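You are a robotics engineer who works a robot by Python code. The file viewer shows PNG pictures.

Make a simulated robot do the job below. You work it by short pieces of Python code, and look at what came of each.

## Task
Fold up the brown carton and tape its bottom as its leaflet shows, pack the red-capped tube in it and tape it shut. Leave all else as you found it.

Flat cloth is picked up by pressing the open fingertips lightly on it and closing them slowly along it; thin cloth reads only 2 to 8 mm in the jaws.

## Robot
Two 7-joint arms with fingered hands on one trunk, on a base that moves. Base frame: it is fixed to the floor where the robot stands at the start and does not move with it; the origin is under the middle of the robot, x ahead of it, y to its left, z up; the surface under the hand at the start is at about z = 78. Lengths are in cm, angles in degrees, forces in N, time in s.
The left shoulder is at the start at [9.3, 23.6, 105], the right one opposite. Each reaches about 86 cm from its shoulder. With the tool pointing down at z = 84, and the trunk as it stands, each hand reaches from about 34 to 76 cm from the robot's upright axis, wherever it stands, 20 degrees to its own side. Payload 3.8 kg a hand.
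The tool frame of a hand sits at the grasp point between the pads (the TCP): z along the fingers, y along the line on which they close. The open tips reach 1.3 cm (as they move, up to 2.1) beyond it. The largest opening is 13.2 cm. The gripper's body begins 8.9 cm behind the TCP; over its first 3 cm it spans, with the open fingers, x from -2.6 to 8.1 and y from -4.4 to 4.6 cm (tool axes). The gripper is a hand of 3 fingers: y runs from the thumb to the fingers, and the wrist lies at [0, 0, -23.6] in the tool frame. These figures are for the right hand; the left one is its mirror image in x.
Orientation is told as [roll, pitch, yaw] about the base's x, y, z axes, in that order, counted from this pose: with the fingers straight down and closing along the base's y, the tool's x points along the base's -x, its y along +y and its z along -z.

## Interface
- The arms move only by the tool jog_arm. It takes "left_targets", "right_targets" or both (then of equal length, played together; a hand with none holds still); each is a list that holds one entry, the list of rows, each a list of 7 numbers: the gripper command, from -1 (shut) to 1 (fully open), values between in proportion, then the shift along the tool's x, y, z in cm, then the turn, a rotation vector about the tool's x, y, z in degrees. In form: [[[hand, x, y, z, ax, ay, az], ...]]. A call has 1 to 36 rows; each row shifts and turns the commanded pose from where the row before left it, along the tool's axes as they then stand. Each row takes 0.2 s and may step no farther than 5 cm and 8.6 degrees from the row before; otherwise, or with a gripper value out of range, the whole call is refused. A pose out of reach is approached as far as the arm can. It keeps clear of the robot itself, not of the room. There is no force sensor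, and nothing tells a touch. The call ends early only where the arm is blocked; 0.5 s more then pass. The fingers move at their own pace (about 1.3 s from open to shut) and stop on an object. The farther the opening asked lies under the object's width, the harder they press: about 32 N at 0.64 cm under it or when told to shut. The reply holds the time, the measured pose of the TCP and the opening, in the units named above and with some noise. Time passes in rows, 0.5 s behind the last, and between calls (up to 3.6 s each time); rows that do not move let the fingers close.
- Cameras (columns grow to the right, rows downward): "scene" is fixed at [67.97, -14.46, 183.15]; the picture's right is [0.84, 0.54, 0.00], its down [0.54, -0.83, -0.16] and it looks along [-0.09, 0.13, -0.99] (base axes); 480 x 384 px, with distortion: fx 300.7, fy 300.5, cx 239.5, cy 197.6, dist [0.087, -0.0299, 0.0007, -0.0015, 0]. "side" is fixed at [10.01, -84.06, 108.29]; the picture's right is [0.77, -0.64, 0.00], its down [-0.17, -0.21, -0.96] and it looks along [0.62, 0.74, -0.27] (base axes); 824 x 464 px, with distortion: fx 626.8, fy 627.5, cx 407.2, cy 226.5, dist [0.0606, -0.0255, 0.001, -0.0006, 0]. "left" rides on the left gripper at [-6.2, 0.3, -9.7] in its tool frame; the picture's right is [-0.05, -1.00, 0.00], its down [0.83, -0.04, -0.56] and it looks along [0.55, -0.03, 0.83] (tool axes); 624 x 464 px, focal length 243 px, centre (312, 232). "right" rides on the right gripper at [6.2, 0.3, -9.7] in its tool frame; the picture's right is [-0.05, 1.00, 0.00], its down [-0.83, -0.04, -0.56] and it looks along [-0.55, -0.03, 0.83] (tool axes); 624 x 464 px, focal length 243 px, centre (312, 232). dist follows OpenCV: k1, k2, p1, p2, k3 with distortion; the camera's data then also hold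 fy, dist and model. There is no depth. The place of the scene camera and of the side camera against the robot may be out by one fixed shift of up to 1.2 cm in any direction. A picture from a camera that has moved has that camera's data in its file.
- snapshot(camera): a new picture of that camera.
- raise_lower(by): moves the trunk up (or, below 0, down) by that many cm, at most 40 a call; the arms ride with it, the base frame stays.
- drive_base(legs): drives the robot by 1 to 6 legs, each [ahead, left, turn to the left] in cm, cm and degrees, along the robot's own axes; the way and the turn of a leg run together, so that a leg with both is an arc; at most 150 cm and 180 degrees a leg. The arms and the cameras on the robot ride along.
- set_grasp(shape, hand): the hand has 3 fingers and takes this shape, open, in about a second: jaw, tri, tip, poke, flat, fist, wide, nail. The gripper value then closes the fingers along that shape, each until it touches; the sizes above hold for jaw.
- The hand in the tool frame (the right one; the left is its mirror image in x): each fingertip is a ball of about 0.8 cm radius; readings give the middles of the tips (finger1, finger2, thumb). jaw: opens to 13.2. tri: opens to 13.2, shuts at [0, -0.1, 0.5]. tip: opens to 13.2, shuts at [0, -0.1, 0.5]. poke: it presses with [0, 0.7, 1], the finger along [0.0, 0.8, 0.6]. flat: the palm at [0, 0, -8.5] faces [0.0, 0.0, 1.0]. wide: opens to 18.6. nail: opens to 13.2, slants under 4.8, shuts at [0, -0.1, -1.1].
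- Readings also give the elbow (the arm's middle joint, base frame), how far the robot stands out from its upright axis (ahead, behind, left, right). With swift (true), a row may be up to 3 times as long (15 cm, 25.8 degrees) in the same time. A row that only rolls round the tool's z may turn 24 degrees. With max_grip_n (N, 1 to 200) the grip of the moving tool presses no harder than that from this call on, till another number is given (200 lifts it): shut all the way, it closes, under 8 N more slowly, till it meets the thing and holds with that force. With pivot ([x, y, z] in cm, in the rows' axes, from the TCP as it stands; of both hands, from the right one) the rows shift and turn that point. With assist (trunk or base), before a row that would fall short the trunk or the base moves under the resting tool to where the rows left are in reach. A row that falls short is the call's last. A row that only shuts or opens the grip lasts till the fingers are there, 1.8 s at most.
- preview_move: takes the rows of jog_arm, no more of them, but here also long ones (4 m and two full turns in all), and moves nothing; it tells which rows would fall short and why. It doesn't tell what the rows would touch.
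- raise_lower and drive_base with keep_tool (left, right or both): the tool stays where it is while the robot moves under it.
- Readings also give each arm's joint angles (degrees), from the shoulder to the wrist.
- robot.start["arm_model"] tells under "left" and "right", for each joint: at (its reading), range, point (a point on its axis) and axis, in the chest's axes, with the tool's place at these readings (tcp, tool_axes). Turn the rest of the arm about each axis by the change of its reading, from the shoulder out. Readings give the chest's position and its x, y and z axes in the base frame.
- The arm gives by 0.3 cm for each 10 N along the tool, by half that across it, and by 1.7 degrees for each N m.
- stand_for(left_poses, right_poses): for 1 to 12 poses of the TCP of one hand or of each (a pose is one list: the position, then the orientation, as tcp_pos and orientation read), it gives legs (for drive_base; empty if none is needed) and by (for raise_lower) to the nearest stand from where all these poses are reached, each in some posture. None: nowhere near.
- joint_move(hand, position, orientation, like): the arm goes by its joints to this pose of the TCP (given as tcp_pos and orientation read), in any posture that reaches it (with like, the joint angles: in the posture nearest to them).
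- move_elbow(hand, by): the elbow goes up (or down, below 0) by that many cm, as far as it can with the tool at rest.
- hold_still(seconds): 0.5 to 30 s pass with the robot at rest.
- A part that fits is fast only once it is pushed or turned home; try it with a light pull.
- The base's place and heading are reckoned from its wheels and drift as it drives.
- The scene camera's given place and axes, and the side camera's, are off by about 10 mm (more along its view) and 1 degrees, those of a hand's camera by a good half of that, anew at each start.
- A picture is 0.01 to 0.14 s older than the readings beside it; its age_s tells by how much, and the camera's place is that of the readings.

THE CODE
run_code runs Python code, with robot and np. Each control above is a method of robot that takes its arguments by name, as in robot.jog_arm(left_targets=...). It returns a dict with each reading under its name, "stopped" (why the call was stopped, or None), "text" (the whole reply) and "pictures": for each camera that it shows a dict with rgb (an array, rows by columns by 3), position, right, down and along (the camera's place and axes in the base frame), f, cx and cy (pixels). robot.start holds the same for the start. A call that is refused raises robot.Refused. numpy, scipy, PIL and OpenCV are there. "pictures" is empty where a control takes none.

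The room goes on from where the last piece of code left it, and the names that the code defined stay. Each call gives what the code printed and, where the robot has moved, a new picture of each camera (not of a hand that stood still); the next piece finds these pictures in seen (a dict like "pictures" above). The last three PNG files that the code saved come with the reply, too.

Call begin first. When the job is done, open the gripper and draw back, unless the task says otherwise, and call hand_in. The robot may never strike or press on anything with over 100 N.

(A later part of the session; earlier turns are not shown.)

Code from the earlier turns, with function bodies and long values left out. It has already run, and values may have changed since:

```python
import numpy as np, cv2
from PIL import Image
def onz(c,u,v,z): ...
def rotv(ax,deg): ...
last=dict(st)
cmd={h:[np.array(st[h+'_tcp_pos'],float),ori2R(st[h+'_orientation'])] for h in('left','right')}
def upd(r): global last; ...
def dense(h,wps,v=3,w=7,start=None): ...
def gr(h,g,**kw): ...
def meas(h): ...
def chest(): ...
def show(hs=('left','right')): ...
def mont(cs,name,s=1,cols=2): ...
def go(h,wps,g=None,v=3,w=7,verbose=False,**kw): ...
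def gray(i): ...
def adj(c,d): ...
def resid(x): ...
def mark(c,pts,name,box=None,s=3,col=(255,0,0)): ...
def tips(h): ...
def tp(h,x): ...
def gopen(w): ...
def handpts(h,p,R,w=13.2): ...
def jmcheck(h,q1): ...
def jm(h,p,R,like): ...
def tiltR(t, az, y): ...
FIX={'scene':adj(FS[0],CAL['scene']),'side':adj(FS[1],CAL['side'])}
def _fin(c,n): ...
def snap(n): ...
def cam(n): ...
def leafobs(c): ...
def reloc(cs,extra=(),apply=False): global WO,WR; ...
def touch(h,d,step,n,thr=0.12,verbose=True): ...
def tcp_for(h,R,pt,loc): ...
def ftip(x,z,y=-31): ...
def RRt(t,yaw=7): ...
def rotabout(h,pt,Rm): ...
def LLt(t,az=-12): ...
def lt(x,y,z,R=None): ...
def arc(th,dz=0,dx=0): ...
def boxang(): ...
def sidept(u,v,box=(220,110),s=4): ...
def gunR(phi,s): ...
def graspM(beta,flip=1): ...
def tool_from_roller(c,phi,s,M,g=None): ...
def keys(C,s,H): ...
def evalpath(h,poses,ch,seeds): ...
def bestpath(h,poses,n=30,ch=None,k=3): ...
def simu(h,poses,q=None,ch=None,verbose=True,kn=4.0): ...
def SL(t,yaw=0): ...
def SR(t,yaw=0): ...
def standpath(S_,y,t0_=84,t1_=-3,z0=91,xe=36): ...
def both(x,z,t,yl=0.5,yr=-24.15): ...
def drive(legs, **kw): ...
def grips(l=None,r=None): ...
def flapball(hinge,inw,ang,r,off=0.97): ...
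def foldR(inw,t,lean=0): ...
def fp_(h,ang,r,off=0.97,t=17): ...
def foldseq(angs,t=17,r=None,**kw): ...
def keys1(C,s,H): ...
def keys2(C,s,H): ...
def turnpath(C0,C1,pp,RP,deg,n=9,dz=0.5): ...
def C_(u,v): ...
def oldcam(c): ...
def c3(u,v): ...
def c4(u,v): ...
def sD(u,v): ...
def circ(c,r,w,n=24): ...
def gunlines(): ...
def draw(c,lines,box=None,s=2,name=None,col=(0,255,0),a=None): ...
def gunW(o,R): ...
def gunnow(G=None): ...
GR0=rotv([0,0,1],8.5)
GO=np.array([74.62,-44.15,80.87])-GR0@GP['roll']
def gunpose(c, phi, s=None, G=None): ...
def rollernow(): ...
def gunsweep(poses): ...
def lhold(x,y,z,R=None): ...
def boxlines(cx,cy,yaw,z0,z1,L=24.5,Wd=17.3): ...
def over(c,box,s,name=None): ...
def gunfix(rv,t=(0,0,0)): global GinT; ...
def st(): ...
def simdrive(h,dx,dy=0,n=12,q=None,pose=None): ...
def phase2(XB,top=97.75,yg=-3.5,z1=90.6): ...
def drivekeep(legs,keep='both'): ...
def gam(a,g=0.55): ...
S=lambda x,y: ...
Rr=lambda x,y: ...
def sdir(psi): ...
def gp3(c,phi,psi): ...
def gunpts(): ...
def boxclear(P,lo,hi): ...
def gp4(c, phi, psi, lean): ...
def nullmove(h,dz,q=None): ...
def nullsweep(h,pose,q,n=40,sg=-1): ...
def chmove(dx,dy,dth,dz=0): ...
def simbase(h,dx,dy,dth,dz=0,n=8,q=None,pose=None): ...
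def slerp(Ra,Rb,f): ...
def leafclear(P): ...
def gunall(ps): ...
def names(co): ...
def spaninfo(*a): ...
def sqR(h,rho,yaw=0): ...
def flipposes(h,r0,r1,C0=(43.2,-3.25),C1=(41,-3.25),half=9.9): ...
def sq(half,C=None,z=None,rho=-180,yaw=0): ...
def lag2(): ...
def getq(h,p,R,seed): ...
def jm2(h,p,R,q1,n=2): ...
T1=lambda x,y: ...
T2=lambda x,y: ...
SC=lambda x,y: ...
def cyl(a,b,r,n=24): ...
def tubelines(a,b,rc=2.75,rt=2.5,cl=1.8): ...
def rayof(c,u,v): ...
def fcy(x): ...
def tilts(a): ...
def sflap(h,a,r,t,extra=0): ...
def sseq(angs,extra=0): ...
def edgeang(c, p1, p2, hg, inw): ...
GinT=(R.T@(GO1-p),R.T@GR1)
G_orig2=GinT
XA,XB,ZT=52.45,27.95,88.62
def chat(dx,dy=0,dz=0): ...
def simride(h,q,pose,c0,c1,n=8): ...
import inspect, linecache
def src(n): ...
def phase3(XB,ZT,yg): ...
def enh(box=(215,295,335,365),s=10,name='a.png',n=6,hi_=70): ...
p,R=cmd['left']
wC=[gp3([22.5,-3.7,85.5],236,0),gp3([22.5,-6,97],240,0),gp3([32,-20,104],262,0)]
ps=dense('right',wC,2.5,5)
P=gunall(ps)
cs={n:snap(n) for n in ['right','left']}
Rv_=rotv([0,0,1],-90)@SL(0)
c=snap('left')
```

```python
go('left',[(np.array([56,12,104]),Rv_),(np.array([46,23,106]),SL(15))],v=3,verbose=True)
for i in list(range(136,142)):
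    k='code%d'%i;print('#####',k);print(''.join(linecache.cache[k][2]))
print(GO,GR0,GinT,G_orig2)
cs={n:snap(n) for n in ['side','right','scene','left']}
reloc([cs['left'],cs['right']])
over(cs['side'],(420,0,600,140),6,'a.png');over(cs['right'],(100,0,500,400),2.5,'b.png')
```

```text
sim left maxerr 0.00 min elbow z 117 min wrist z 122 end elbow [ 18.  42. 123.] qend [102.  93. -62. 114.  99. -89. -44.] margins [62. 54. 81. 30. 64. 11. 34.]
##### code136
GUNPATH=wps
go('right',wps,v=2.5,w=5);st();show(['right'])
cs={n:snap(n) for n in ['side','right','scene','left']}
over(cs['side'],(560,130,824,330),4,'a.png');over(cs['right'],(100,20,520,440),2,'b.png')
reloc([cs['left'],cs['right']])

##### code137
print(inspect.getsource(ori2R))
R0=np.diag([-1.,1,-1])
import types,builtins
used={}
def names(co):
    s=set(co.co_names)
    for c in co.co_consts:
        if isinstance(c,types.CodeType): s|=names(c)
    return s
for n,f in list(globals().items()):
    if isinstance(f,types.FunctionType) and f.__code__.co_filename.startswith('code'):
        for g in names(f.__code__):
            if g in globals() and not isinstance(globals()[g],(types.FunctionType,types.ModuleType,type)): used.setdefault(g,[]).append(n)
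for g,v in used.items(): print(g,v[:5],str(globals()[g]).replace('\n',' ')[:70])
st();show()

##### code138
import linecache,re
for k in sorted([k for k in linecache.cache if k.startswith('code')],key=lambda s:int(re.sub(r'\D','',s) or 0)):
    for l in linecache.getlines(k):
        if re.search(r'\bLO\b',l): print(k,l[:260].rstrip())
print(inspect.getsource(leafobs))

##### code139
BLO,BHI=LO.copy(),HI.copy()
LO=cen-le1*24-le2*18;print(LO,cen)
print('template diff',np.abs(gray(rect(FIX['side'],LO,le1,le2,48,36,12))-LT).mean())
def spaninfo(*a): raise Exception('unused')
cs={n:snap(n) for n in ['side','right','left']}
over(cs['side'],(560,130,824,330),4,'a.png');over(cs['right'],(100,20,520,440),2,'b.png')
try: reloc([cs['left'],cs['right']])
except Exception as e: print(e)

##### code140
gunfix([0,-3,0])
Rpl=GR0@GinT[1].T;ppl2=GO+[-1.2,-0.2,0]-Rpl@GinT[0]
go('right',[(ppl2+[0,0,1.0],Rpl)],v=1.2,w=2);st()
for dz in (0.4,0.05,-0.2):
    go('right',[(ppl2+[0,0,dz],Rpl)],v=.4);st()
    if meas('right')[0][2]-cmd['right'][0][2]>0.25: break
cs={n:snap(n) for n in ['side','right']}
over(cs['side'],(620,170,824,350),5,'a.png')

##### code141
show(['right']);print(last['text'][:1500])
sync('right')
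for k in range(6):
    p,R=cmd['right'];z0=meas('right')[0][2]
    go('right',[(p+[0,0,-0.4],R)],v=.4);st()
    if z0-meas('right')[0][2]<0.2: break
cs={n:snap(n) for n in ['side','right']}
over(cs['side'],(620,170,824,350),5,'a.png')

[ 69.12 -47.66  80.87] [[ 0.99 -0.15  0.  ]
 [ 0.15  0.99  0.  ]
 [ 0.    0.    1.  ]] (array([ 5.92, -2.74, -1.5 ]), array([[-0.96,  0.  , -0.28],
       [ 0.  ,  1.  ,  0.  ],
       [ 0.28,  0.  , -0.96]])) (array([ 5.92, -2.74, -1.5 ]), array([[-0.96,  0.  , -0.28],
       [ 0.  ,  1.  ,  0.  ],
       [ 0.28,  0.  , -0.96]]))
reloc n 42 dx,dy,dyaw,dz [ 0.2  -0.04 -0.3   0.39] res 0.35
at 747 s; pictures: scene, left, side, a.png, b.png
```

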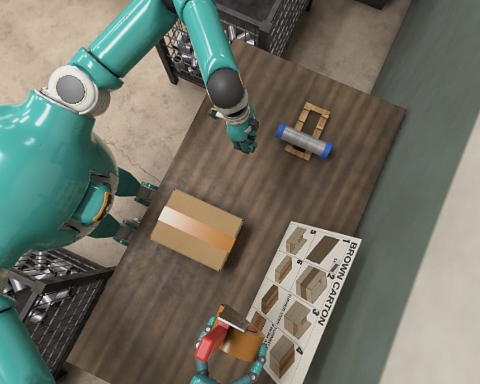

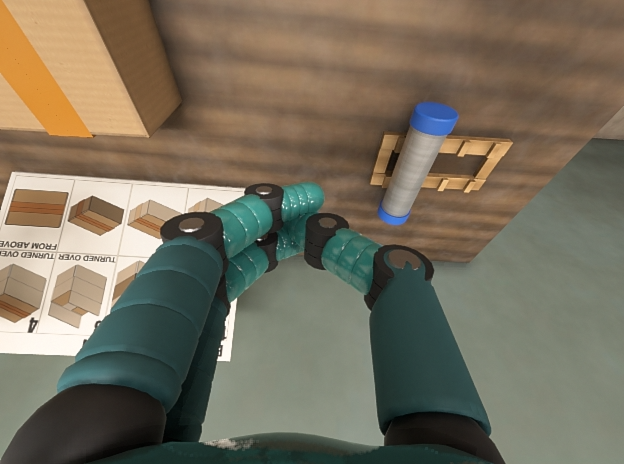

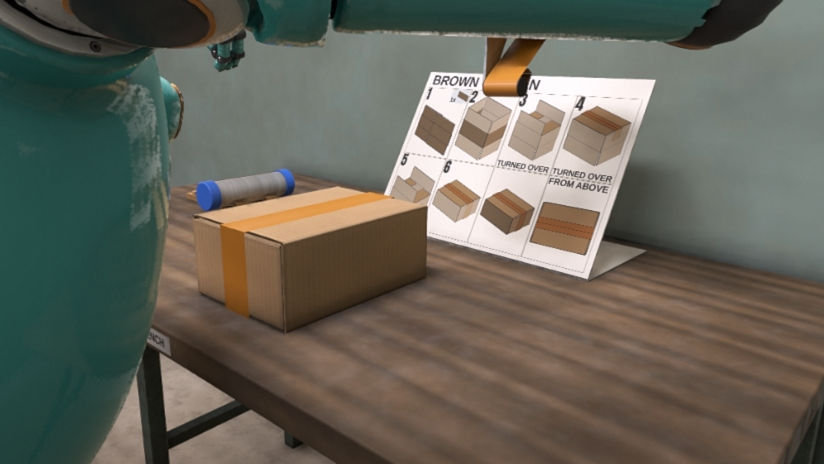

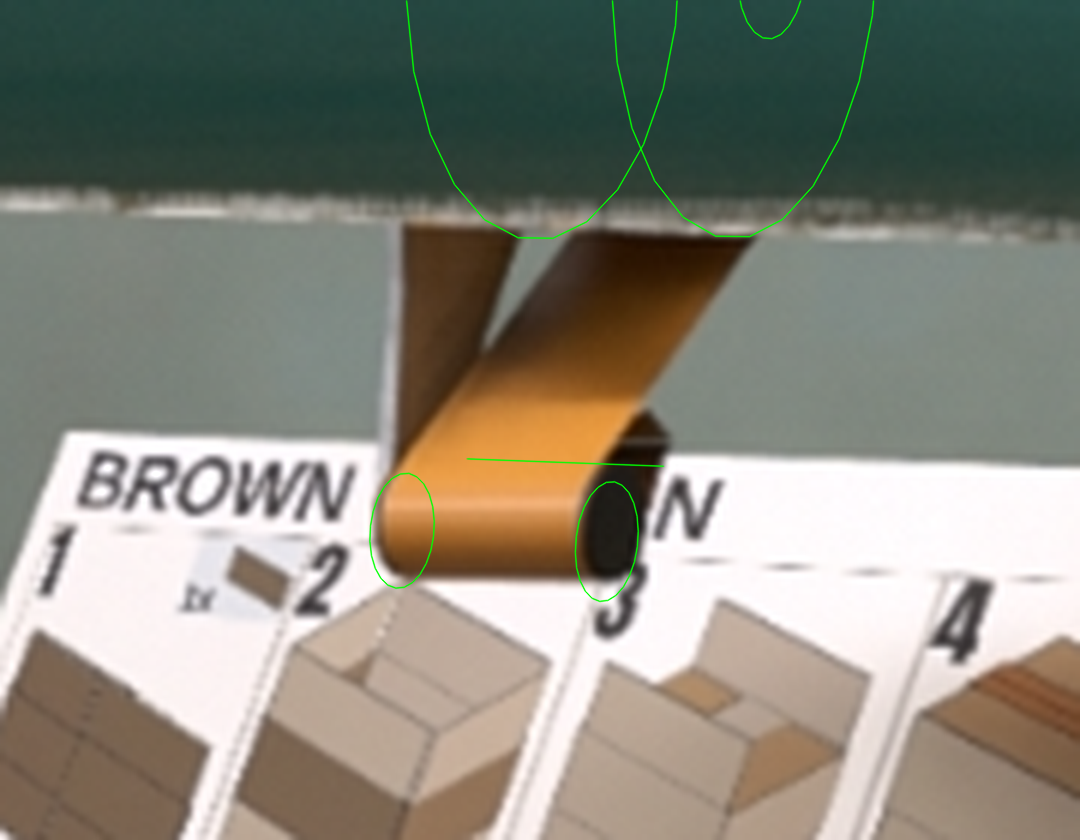

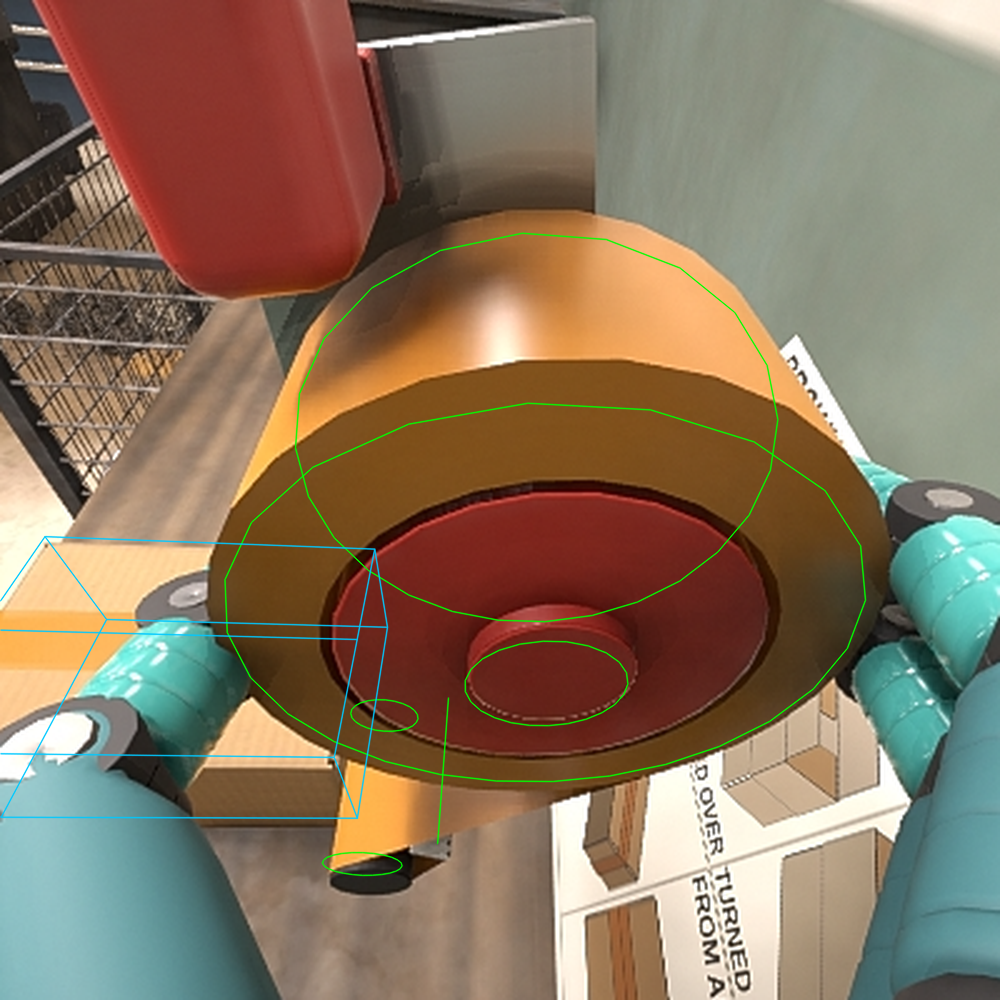

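```python
Rn=cmd['right'][1];Rpl=GR0@GinT[1].T;ppl=GO+[-0.8,-0.2,0]-Rpl@GinT[0];print(ppl)
wps=[(np.array([55,-24,109.]),Rn),(np.array([54,-33,103.]),slerp(Rn,Rpl,.5)),(np.array([58,-43,96.]),Rpl),(ppl+[0,0,6],Rpl)]
ps=dense('right',wps,3,6);o=simu('right',ps);P=gunall(ps)
print('leaflet',leafclear(P),'box',boxclear(P,np.array([XB,-11.8,78]),np.array([XA,5.2,ZT])),P.min(0),P.max(0))
simu('right',[(ppl,Rpl)],q=o['q'])
ch=chest()
for d in ([1.5,0,0],[1.5,-3,0],[0,0,-4]):
    o=simu('right',ps+[(ppl,Rpl)],ch=(ch[0]+d,ch[1]))
print({k:last[k] for k in last if 'out' in k or 'stand' in k});print(last['text'][-700:])
```

```text
[ 73.95 -44.26  81.08]
sim right maxerr 0.02 min elbow z 110 min wrist z 110 end elbow [ 38. -41. 112.] qend [  96.   40.  -56.   16.   79.  -72. -102.] margins [74. 63. 91. 14. 18. 19. 70.]
leaflet 9.329793959516765 box 12.09182602717062 [ 37.21 -50.01  83.77] [ 86.39 -17.33 132.14]
sim right maxerr 0.86 min elbow z 108 min wrist z 104 end elbow [ 37. -41. 108.] qend [  90.   39.  -58.   19.   80.  -66. -101.] margins [80. 62. 89. 17. 84. 49. 71.]
sim right maxerr 0.01 min elbow z 108 min wrist z 104 end elbow [ 38. -44. 108.] qend [ 86.  43. -55.  29.  77. -68. -95.] margins [80. 66. 92. 27. 17. 20. 77.]
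sim right maxerr 0.01 min elbow z 108 min wrist z 104 end elbow [ 38. -47. 108.] qend [ 87.  43. -57.  34.  77. -68. -89.] margins [80. 66. 90. 32. 19. 22. 83.]
sim right maxerr 0.12 min elbow z 107 min wrist z 104 end elbow [ 38. -39. 107.] qend [  95.   37.  -58.   11.   81.  -69. -105.] margins [72. 60. 89.  9. 17. 15. 67.]
{'stands out': [70.0, 28.0, 59.0, 48.9], "right joints allow a turn about the tool's z of": [160.0, -200.0], 'right hand out of reach, approached as far as the arm can': 'row 1', "left joints allow a turn about the tool's z of": [120.0, -210.0]}
es: [96.3, 92.5, -54.7, 114.7, 98.2, -90.4, -43.6]
left_elbow: [25.25, 27.05, 122.26]
right_tcp_pos: [76.33, -29.93, 115.05]
right_orientation: [26.0, 72.1, -58.8]
right_width: 9.45
right_shape: jaw
right_fingertips: [[1.23, 5.66, 0.56], [-1.24, 5.58, 0.52], [0.05, -5.85, 0.43]]
right_joint angles: [89.7, 57.7, -42.7, 62.1, 142.2, -72.7, 16.8]
right_elbow: [51.53, -63.4, 113.31]
left joints allow a turn about the tool's z of: [120.0, -210.0]
trunk travel left (down, up): [-43.3, 4.9]
robot x, y, heading: [12.61, -27.12, 8.0]
stands out: [70.0, 28.0, 59.0, 48.9]
chest position: [14.63, -26.86, 113.65]
chest axes: [[0.9385, 0.1302, -0.3198], [-0.1374, 0.9905, 0.0001], [0.3168, 0.0439, 0.9475]]
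at 747 s; pictures: none, as the robot has not moved
```

```python
drive([[1.3,-2.5,0]]);print(chest()[0])
Rn=cmd['right'][1]
wps=[(np.array([55,-24,109.]),Rn),(np.array([54,-33,103.]),slerp(Rn,Rpl,.5)),(np.array([58,-43,96.]),Rpl),(ppl+[0,0,6],Rpl)]
go('right',wps,v=2.5,w=5,verbose=True);st();show(['right'])
cs={n:snap(n) for n in ['side','right','scene','left']}
over(cs['side'],(560,130,824,330),4,'a.png');over(cs['right'],(100,20,520,440),2,'b.png')
reloc([cs['left'],cs['right']])
```

```text
[  2.65 -12.29 113.62]
sim right maxerr 0.02 min elbow z 110 min wrist z 110 end elbow [ 38. -48. 110.] qend [ 90.  47. -57.  38.  78. -74. -88.] margins [80. 69. 90. 36. 19. 21. 84.]
roller [ 85.26 -48.52  87.16] err [0.08 0.2  0.33] [0.38 0.06 0.26] w 9.33 L err [ 0.   -0.15  0.17]
right [ 74.03 -44.06  87.41] ori [  0.5 -16.2   8.5] w 9.33 err [0.08 0.2  0.33] 0.5 J [90, 47, -54, 39, 75, -75, -88] elb [ 38. -48. 110.]
t 761.2 stopped None base [14.62, -29.17, 8.1] chest [  2.8  -12.28 113.76]
reloc n 32 dx,dy,dyaw,dz [ 0.34 -0.17 -0.17  0.36] res 0.45
at 764 s; pictures: scene, right, left, side, a.png, b.png
```

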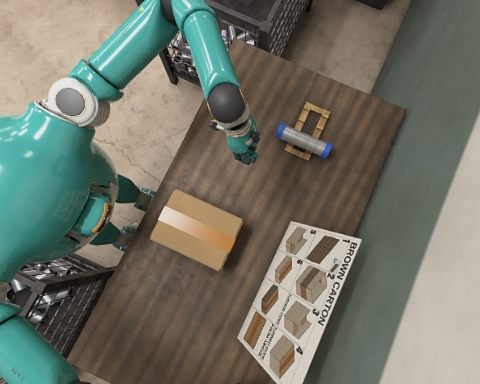

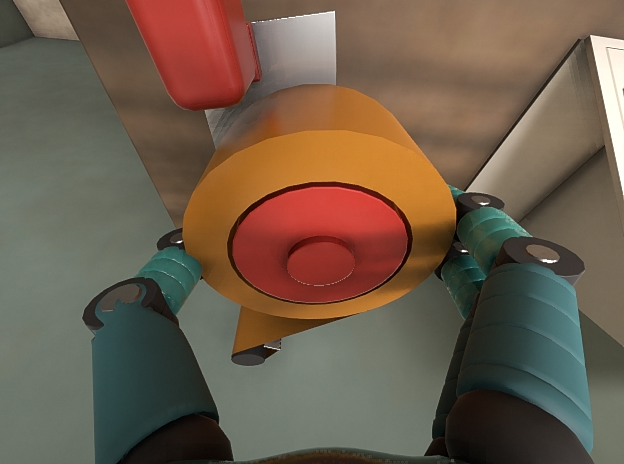

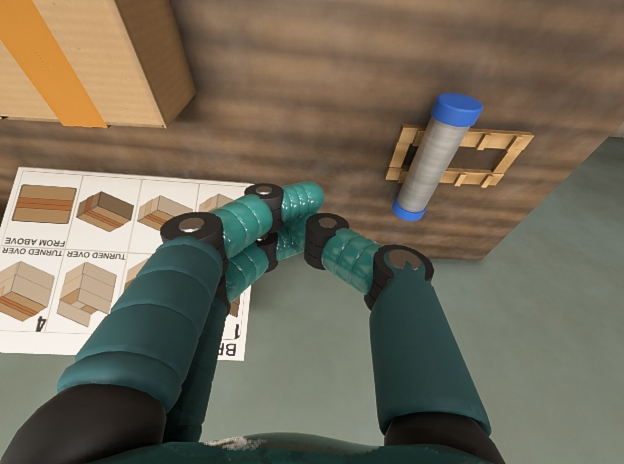

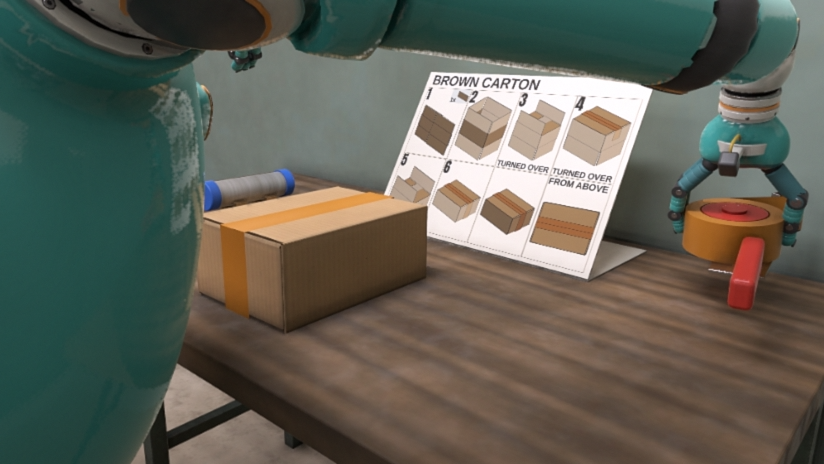

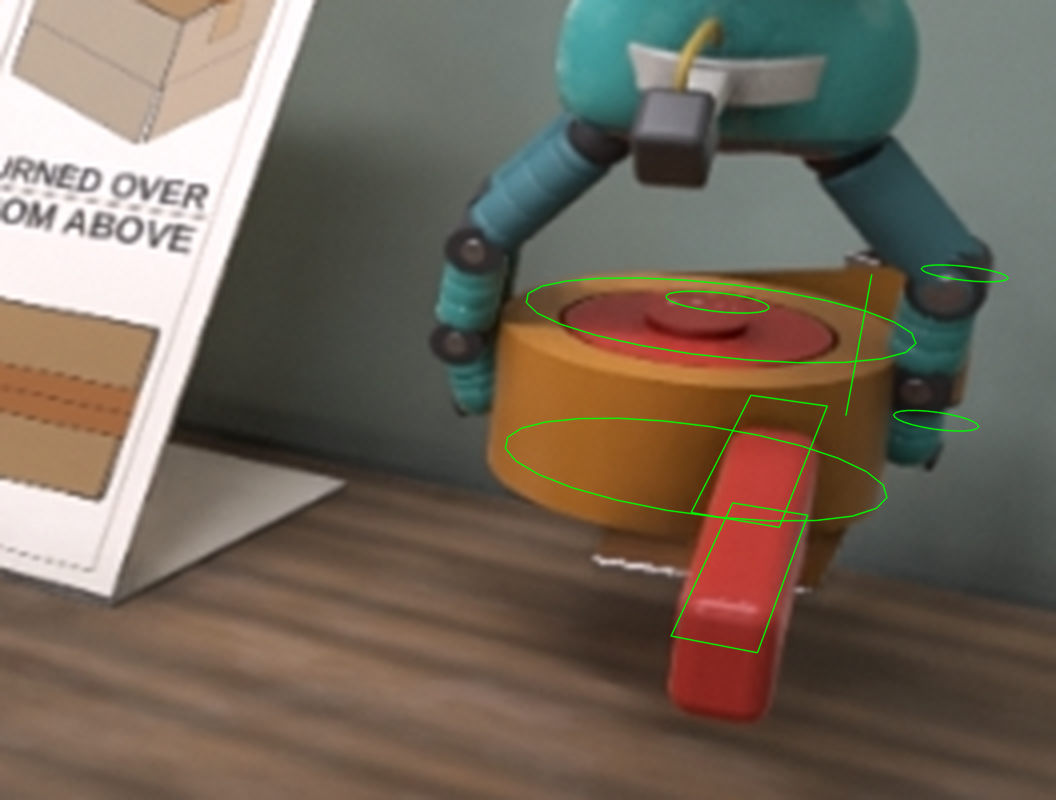

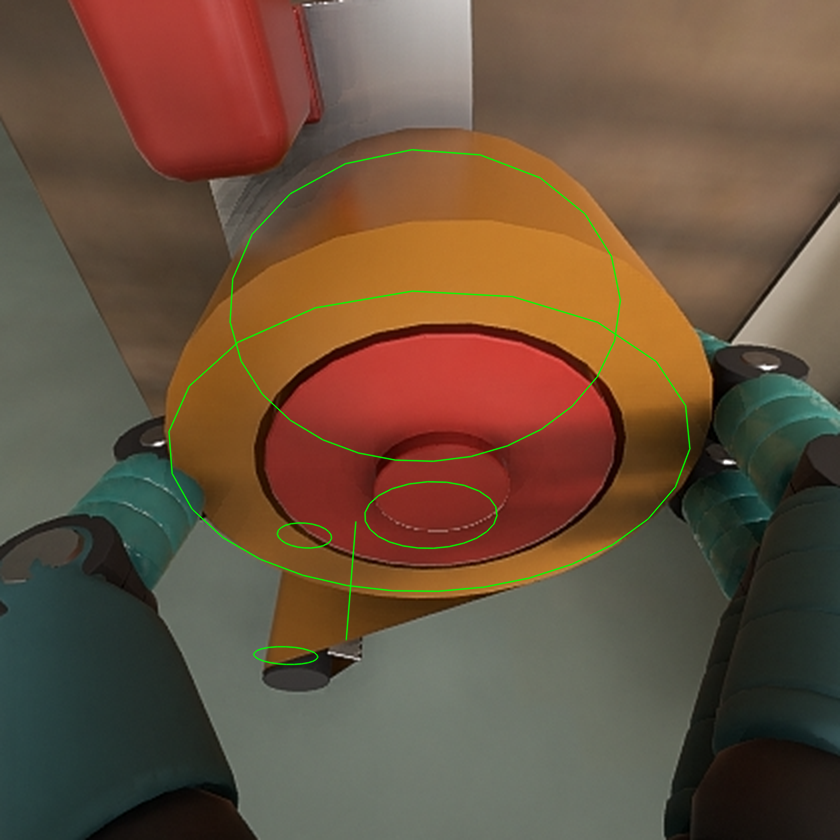

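```python
gunfix([0,-5,0])
Rpl=GR0@GinT[1].T;ppl=GO+[-0.8,-0.4,0]-Rpl@GinT[0]
go('right',[(ppl+[0,0,4],Rpl),(ppl+[0,0,1.4],Rpl)],v=1.0,w=2,verbose=True);st()
cs={n:snap(n) for n in ['side','right']}
over(cs['side'],(620,170,824,350),5,'a.png')
print(list(FIX.keys()))
mark(FIX['side'],[],'b.png',(620,170,824,350),5)
```

```text
sim right maxerr 0.50 min elbow z 110 min wrist z 106 end elbow [ 39. -42. 110.] qend [ 93.  37. -58.  16.  79. -73. -99.] margins [74. 58. 89.  9. 85. 39. 70.]
NOT MOVED
roller [ 85.22 -48.53  88.08] err [0.08 0.2  0.33] [0.38 0.06 0.26] w 9.33 L err [ 0.   -0.15  0.17]
['scene', 'side']
at 766 s; pictures: a.png, b.png
```

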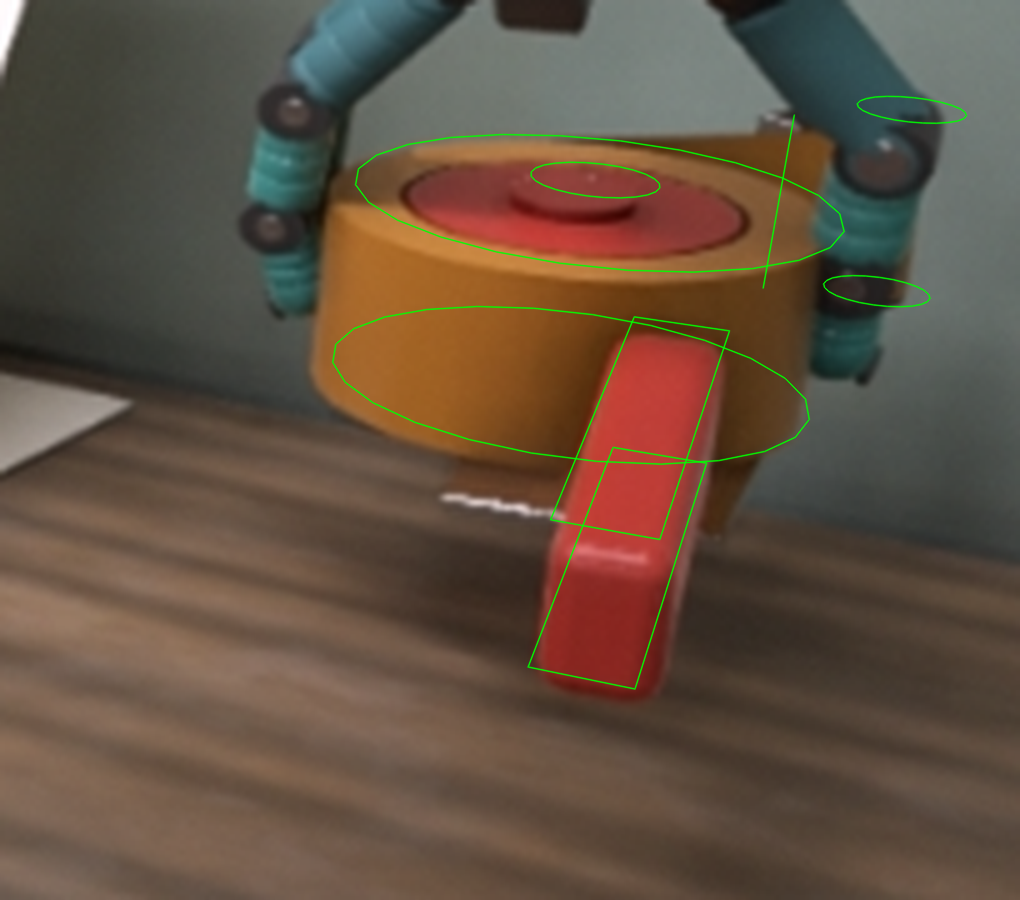

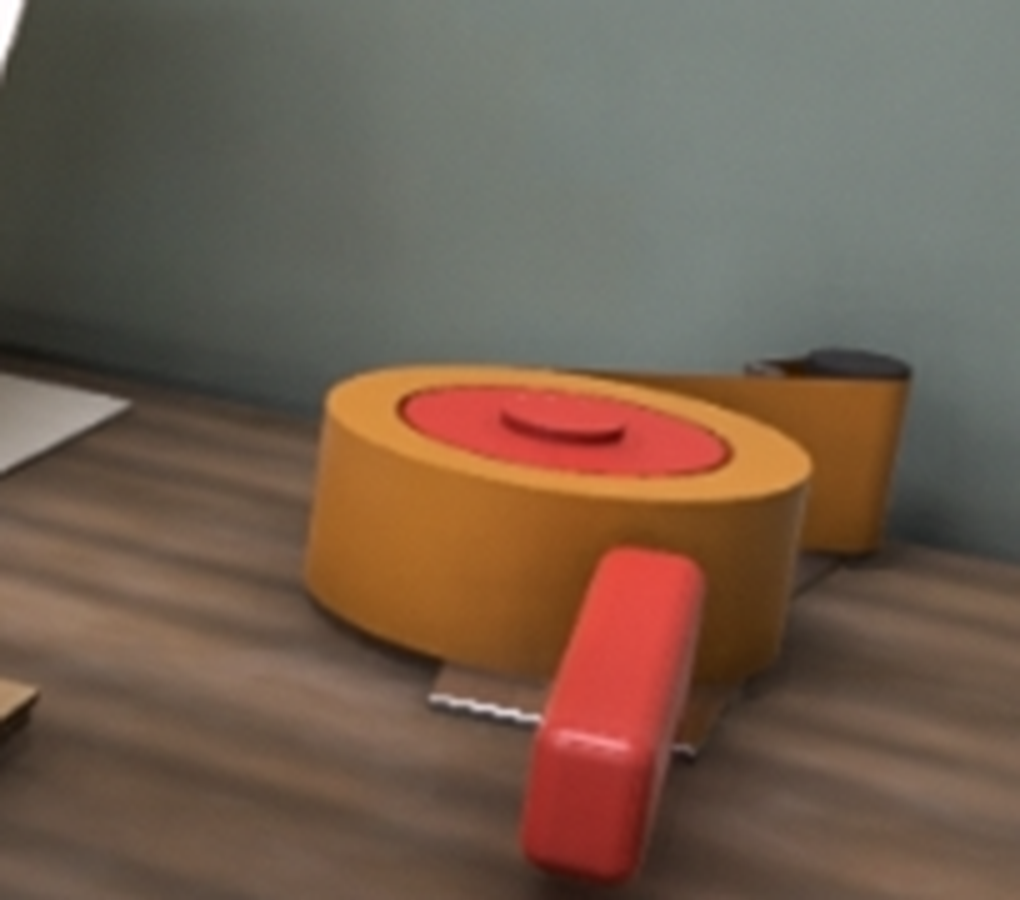

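```python
ch=chest()
for d in ([0,-2,0],[0,-4,0],[0.5,-4,0]):
    o=simu('right',dense('right',[(ppl+[0,0,4],Rpl),(ppl+[0,0,-0.5],Rpl)],1,2),ch=(ch[0]+d,ch[1]))
old=drivekeep([[0,-4,0]],keep='right');print(chest()[0])
go('right',[(ppl+[0,0,4],Rpl),(ppl+[0,0,1.4],Rpl)],v=1.0,w=2,verbose=True);st()
cs={n:snap(n) for n in ['side','right']}
over(cs['side'],(620,170,824,350),5,'a.png')
```

```text
sim right maxerr 0.54 min elbow z 109 min wrist z 104 end elbow [ 40. -40. 109.] qend [  94.   30.  -57.    5.   79.  -70. -103.] margins [75. 53. 90.  3. 85. 39. 69.]
sim right maxerr 0.26 min elbow z 109 min wrist z 104 end elbow [ 40. -43. 109.] qend [ 94.  30. -57.  11.  76. -70. -98.] margins [75. 53. 90.  9. 88. 39. 74.]
sim right maxerr 0.02 min elbow z 108 min wrist z 104 end elbow [ 40. -45. 108.] qend [ 91.  34. -56.  20.  75. -72. -94.] margins [78. 57. 91. 18. 89. 38. 78.]
STOPPED stopped in leg 1: the robot was blocked (the scanner: something stands in the base's way); the commanded pose is now the measured one
right moved [ 0.01 -0.01  0.  ] vs old cmd [0.09 0.19 0.33]
[  2.86 -14.95 113.73]
sim right maxerr 0.06 min elbow z 110 min wrist z 106 end elbow [ 40. -42. 110.] qend [  95.   32.  -55.   11.   75.  -72. -100.] margins [75. 55. 92.  9. 89. 39. 72.]
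roller [ 84.94 -48.97  82.16] err [-0.22 -0.01 -0.16] [-0.27 -0.14  0.09] w 9.33 L err [-0.   -0.01  0.01]
at 775 s; pictures: scene, right, left, side, a.png
```

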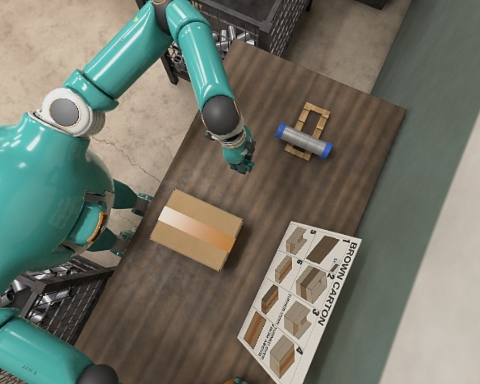

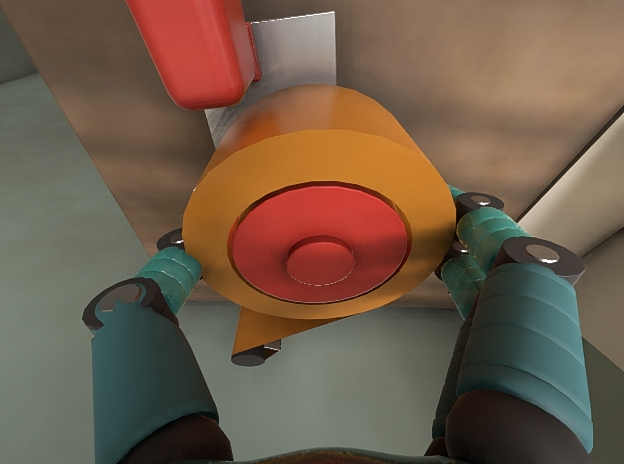

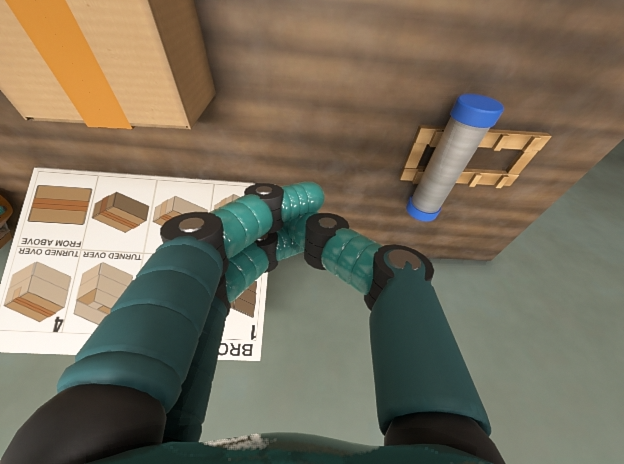

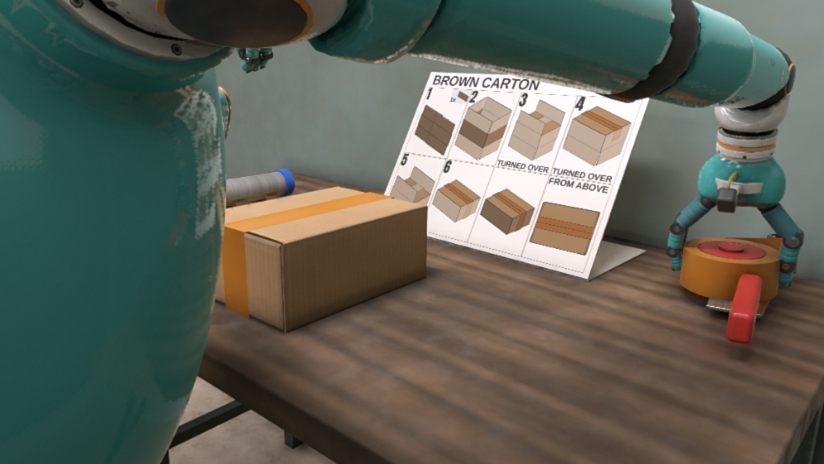

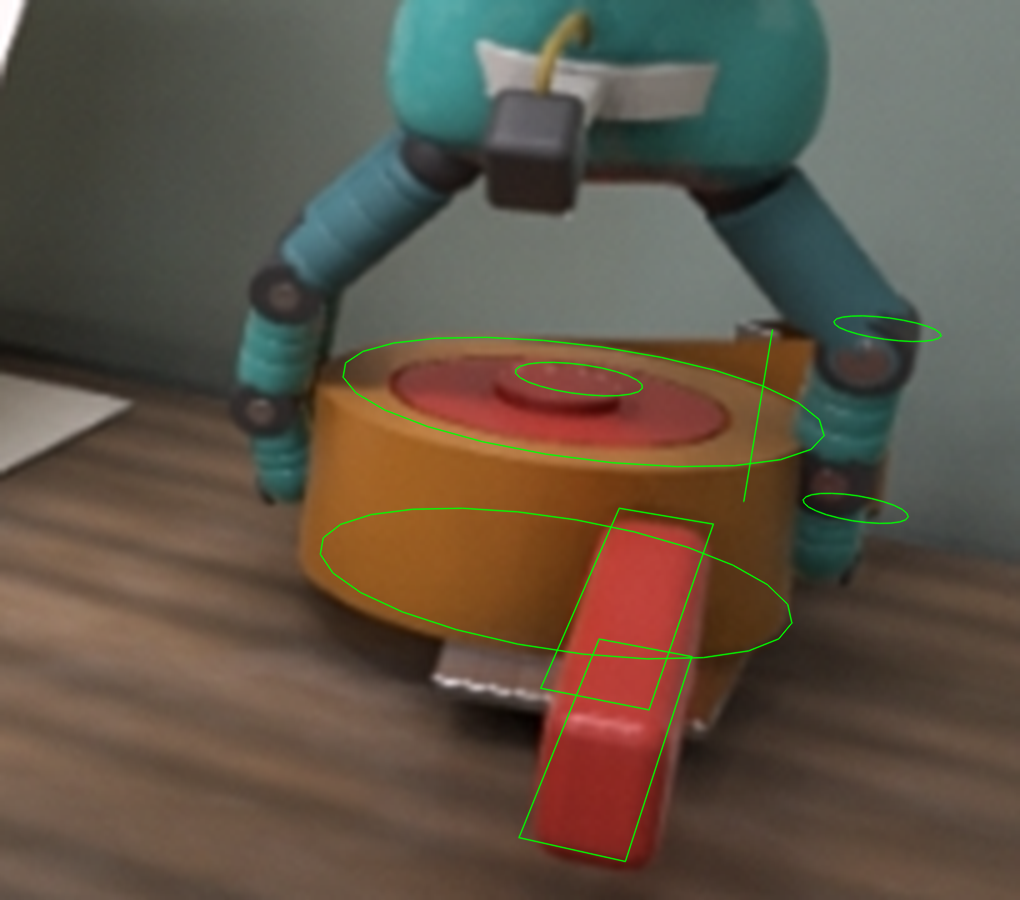

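```python
for dz in (1.0,0.6,0.3,0.0,-0.3):
    z0=meas('right')[0][2]
    ok=go('right',[(ppl+[-0.3,0,dz],Rpl)],v=.4);print(dz,'moved',round(z0-meas('right')[0][2],2),end=' ');st()
    if not ok or meas('right')[0][2]-cmd['right'][0][2]>0.25: break
show(['right'])
cs={n:snap(n) for n in ['side','right']}
mont([mark(cs['side'],[],None,(660,200,824,360),4),mark(FIX['side'],[],None,(660,200,824,360),4)],'a.png')
```

```text
1.0 moved 0.28 roller [ 84.71 -48.91  81.88] err [-0.16  0.04 -0.04] [-0.27 -0.14  0.09] w 9.33 L err [-0.   -0.01  0.01]
0.6 moved 0.45 roller [ 84.79 -49.03  81.43] err [-0.08 -0.08 -0.09] [-0.27 -0.14  0.09] w 9.33 L err [0. 0. 0.]
0.3 moved 0.22 roller [ 84.86 -49.05  81.21] err [-0.   -0.09 -0.01] [-0.27 -0.14  0.09] w 9.33 L err [-0.   -0.01  0.  ]
0.0 moved 0.3 roller [ 84.93 -48.96  80.9 ] err [ 0.07 -0.01 -0.01] [-0.17 -0.13  0.11] w 9.34 L err [-0.04  0.03  0.  ]
-0.3 moved 0.04 roller [ 84.94 -48.95  80.85] err [ 0.07 -0.01  0.25] [ 0.14 -0.18  0.17] w 9.33 L err [-0.01 -0.1  -0.16]
right [ 73.74 -44.47  81.02] ori [  0.2 -11.4   8.5] w 9.33 err [ 0.07 -0.01  0.25] 0.3 J [93, 32, -48, 12, 69, -72, -100] elb [ 40. -42. 109.]
t 781.5 stopped None base [14.99, -32.13, 8.0] chest [  2.62 -15.01 113.72]
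at 783 s; pictures: scene, right, side, a.png
```

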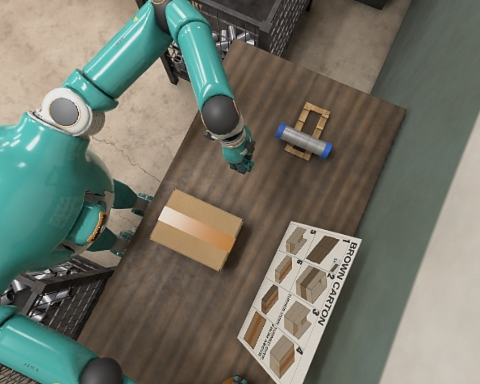

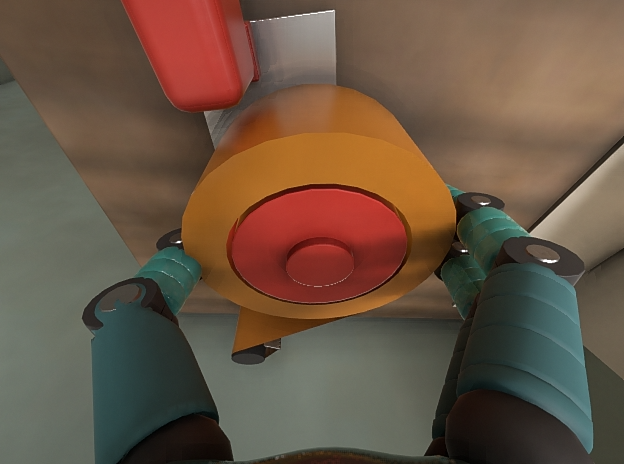

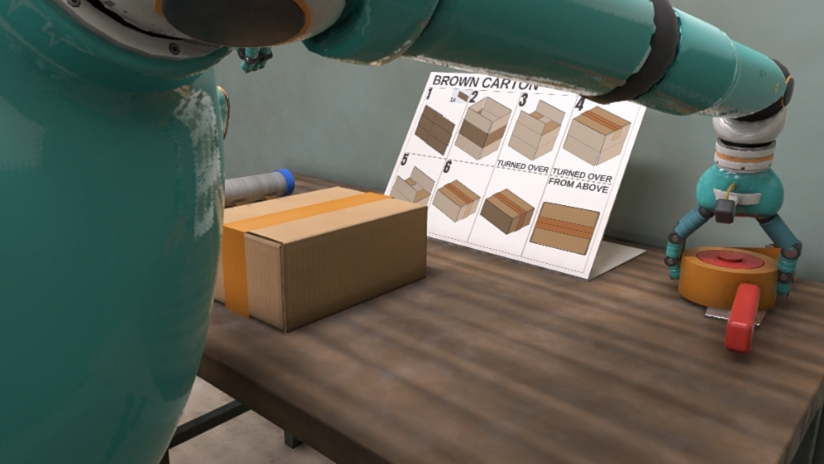

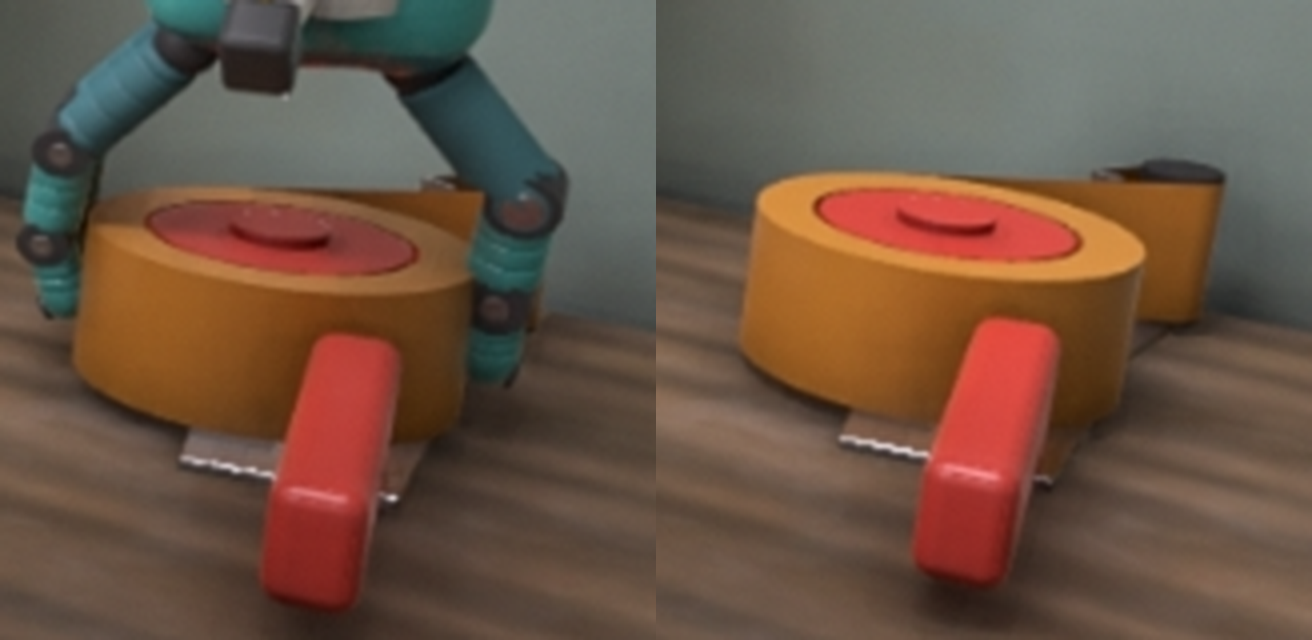

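```python
p,R=cmd['right'];go('right',[(p+[0,0,0.2],R)],v=.4)
gr('right',1);print(last['right_width'])
p,R=cmd['right']
go('right',[(p+[-0.3,0,3],R),(p+[-1,0,9],R)],v=1.2,verbose=True)
cs={n:snap(n) for n in ['side','right']}
mont([mark(cs['side'],[],None,(660,200,824,360),4),mark(FIX['side'],[],None,(660,200,824,360),4)],'a.png')
```

```text
13.06
sim right maxerr 0.02 min elbow z 109 min wrist z 105 end elbow [ 39. -49. 111.] qend [ 92.  44. -47.  38.  69. -85. -86.] margins [78. 58. 99. 17. 95. 30. 77.]
at 791 s; pictures: scene, right, side, a.png
```

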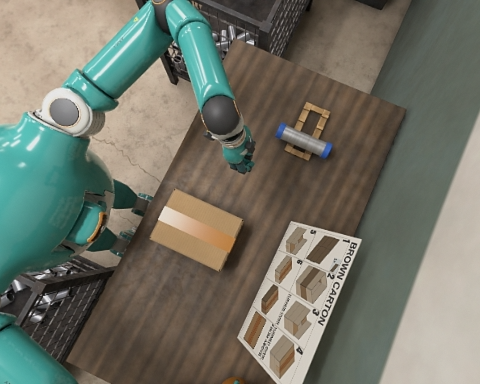

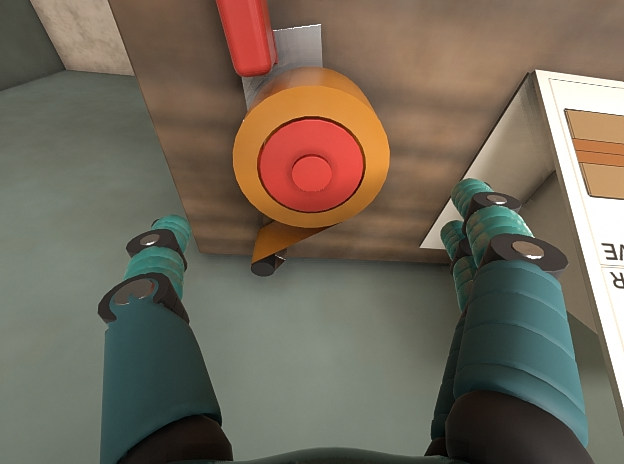

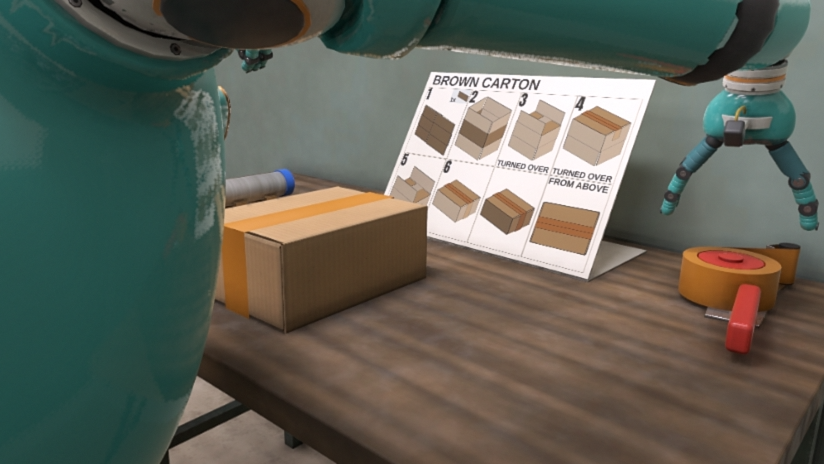

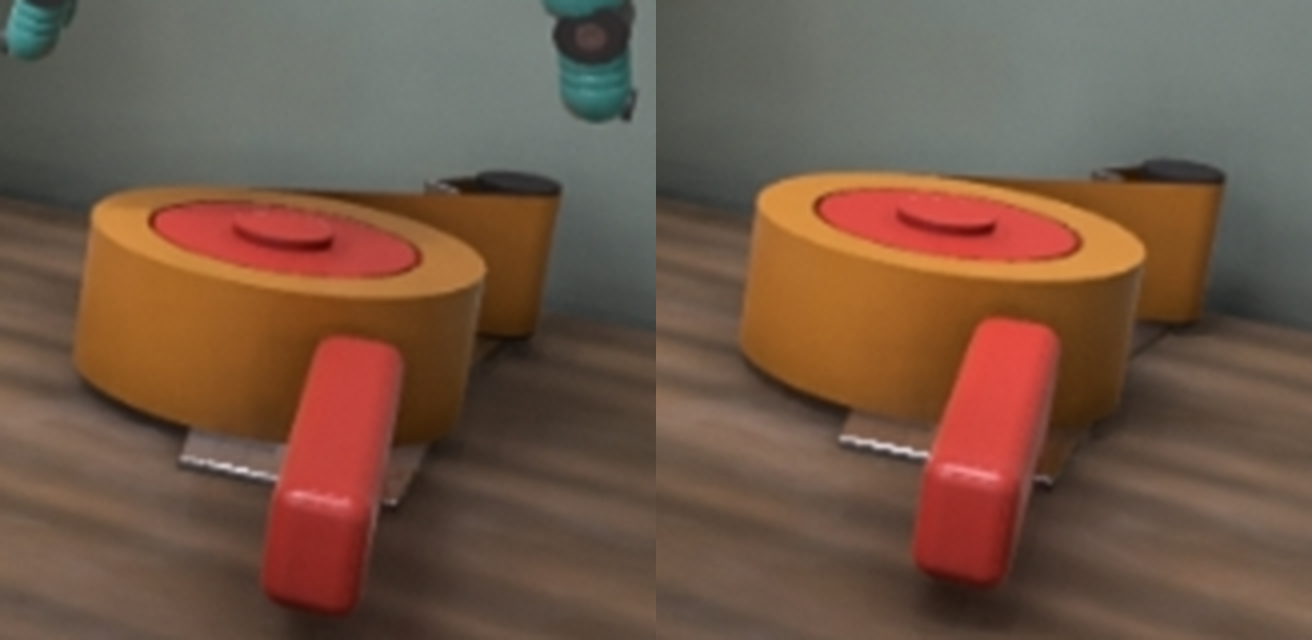

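```python
p,R=cmd['right']
go('right',[(p+[-6,-1,8],R),(np.array([52,-40,104.]),SR(15))],v=3,verbose=True)
gr('left',1)
drive([[0,5,0]]);drive([[-22,2,0]]);show()
upd(robot.hold_still(seconds=5))
cs={n:snap(n) for n in ['side','scene']}
s0=robot.start['pictures']
mont([np.asarray(s0['scene']['rgb']),cs['scene']],'a.png',1.7);mont([np.asarray(s0['side']['rgb']),cs['side']],'b.png',1.3,1)
h0=onz(FIX['side'],660+(946-656)/4-.5,200+213/4-.5,83.8);h1=onz(cs['side'],660+284/4-.5,200+229/4-.5,83.8);print('hub start',h0,'now',h1,np.linalg.norm(h1-h0))
print(np.abs(np.asarray(s0['side']['rgb'],float)-np.asarray(FIX['side']['rgb'],float))[200:360,660:824].mean())
```

```text
sim right maxerr 0.01 min elbow z 111 min wrist z 115 end elbow [ 30. -62. 115.] qend [  84.   73.  -36.  111.   85. -104.  -34.] margins [ 80.  71. 102.  33.  79.  11.  90.]
left [ 24.67  24.19 106.18] ori [  0.   15.3 179.8] w 13.2 err [0. 0. 0.] 0.0 J [97, 92, -55, 114, 98, -91, -44] elb [ -3.  44. 122.]
right [ 28.92 -33.96 103.98] ori [ -0.2 -15.2   0.1] w 13.07 err [0. 0. 0.] 0.0 J [87, 76, -40, 111, 87, -101, -34] elb [  6. -56. 117.]
t 800.6 stopped None base [-8.2, -28.35, 8.0] chest [-19.98  -8.57 113.48]
hub start [ 74.34 -44.15  83.8 ] now [ 72.47 -44.5   83.8 ] 1.9042312047137604
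4.0979420731707314
at 806 s; pictures: scene, right, left, side, a.png, b.png
```

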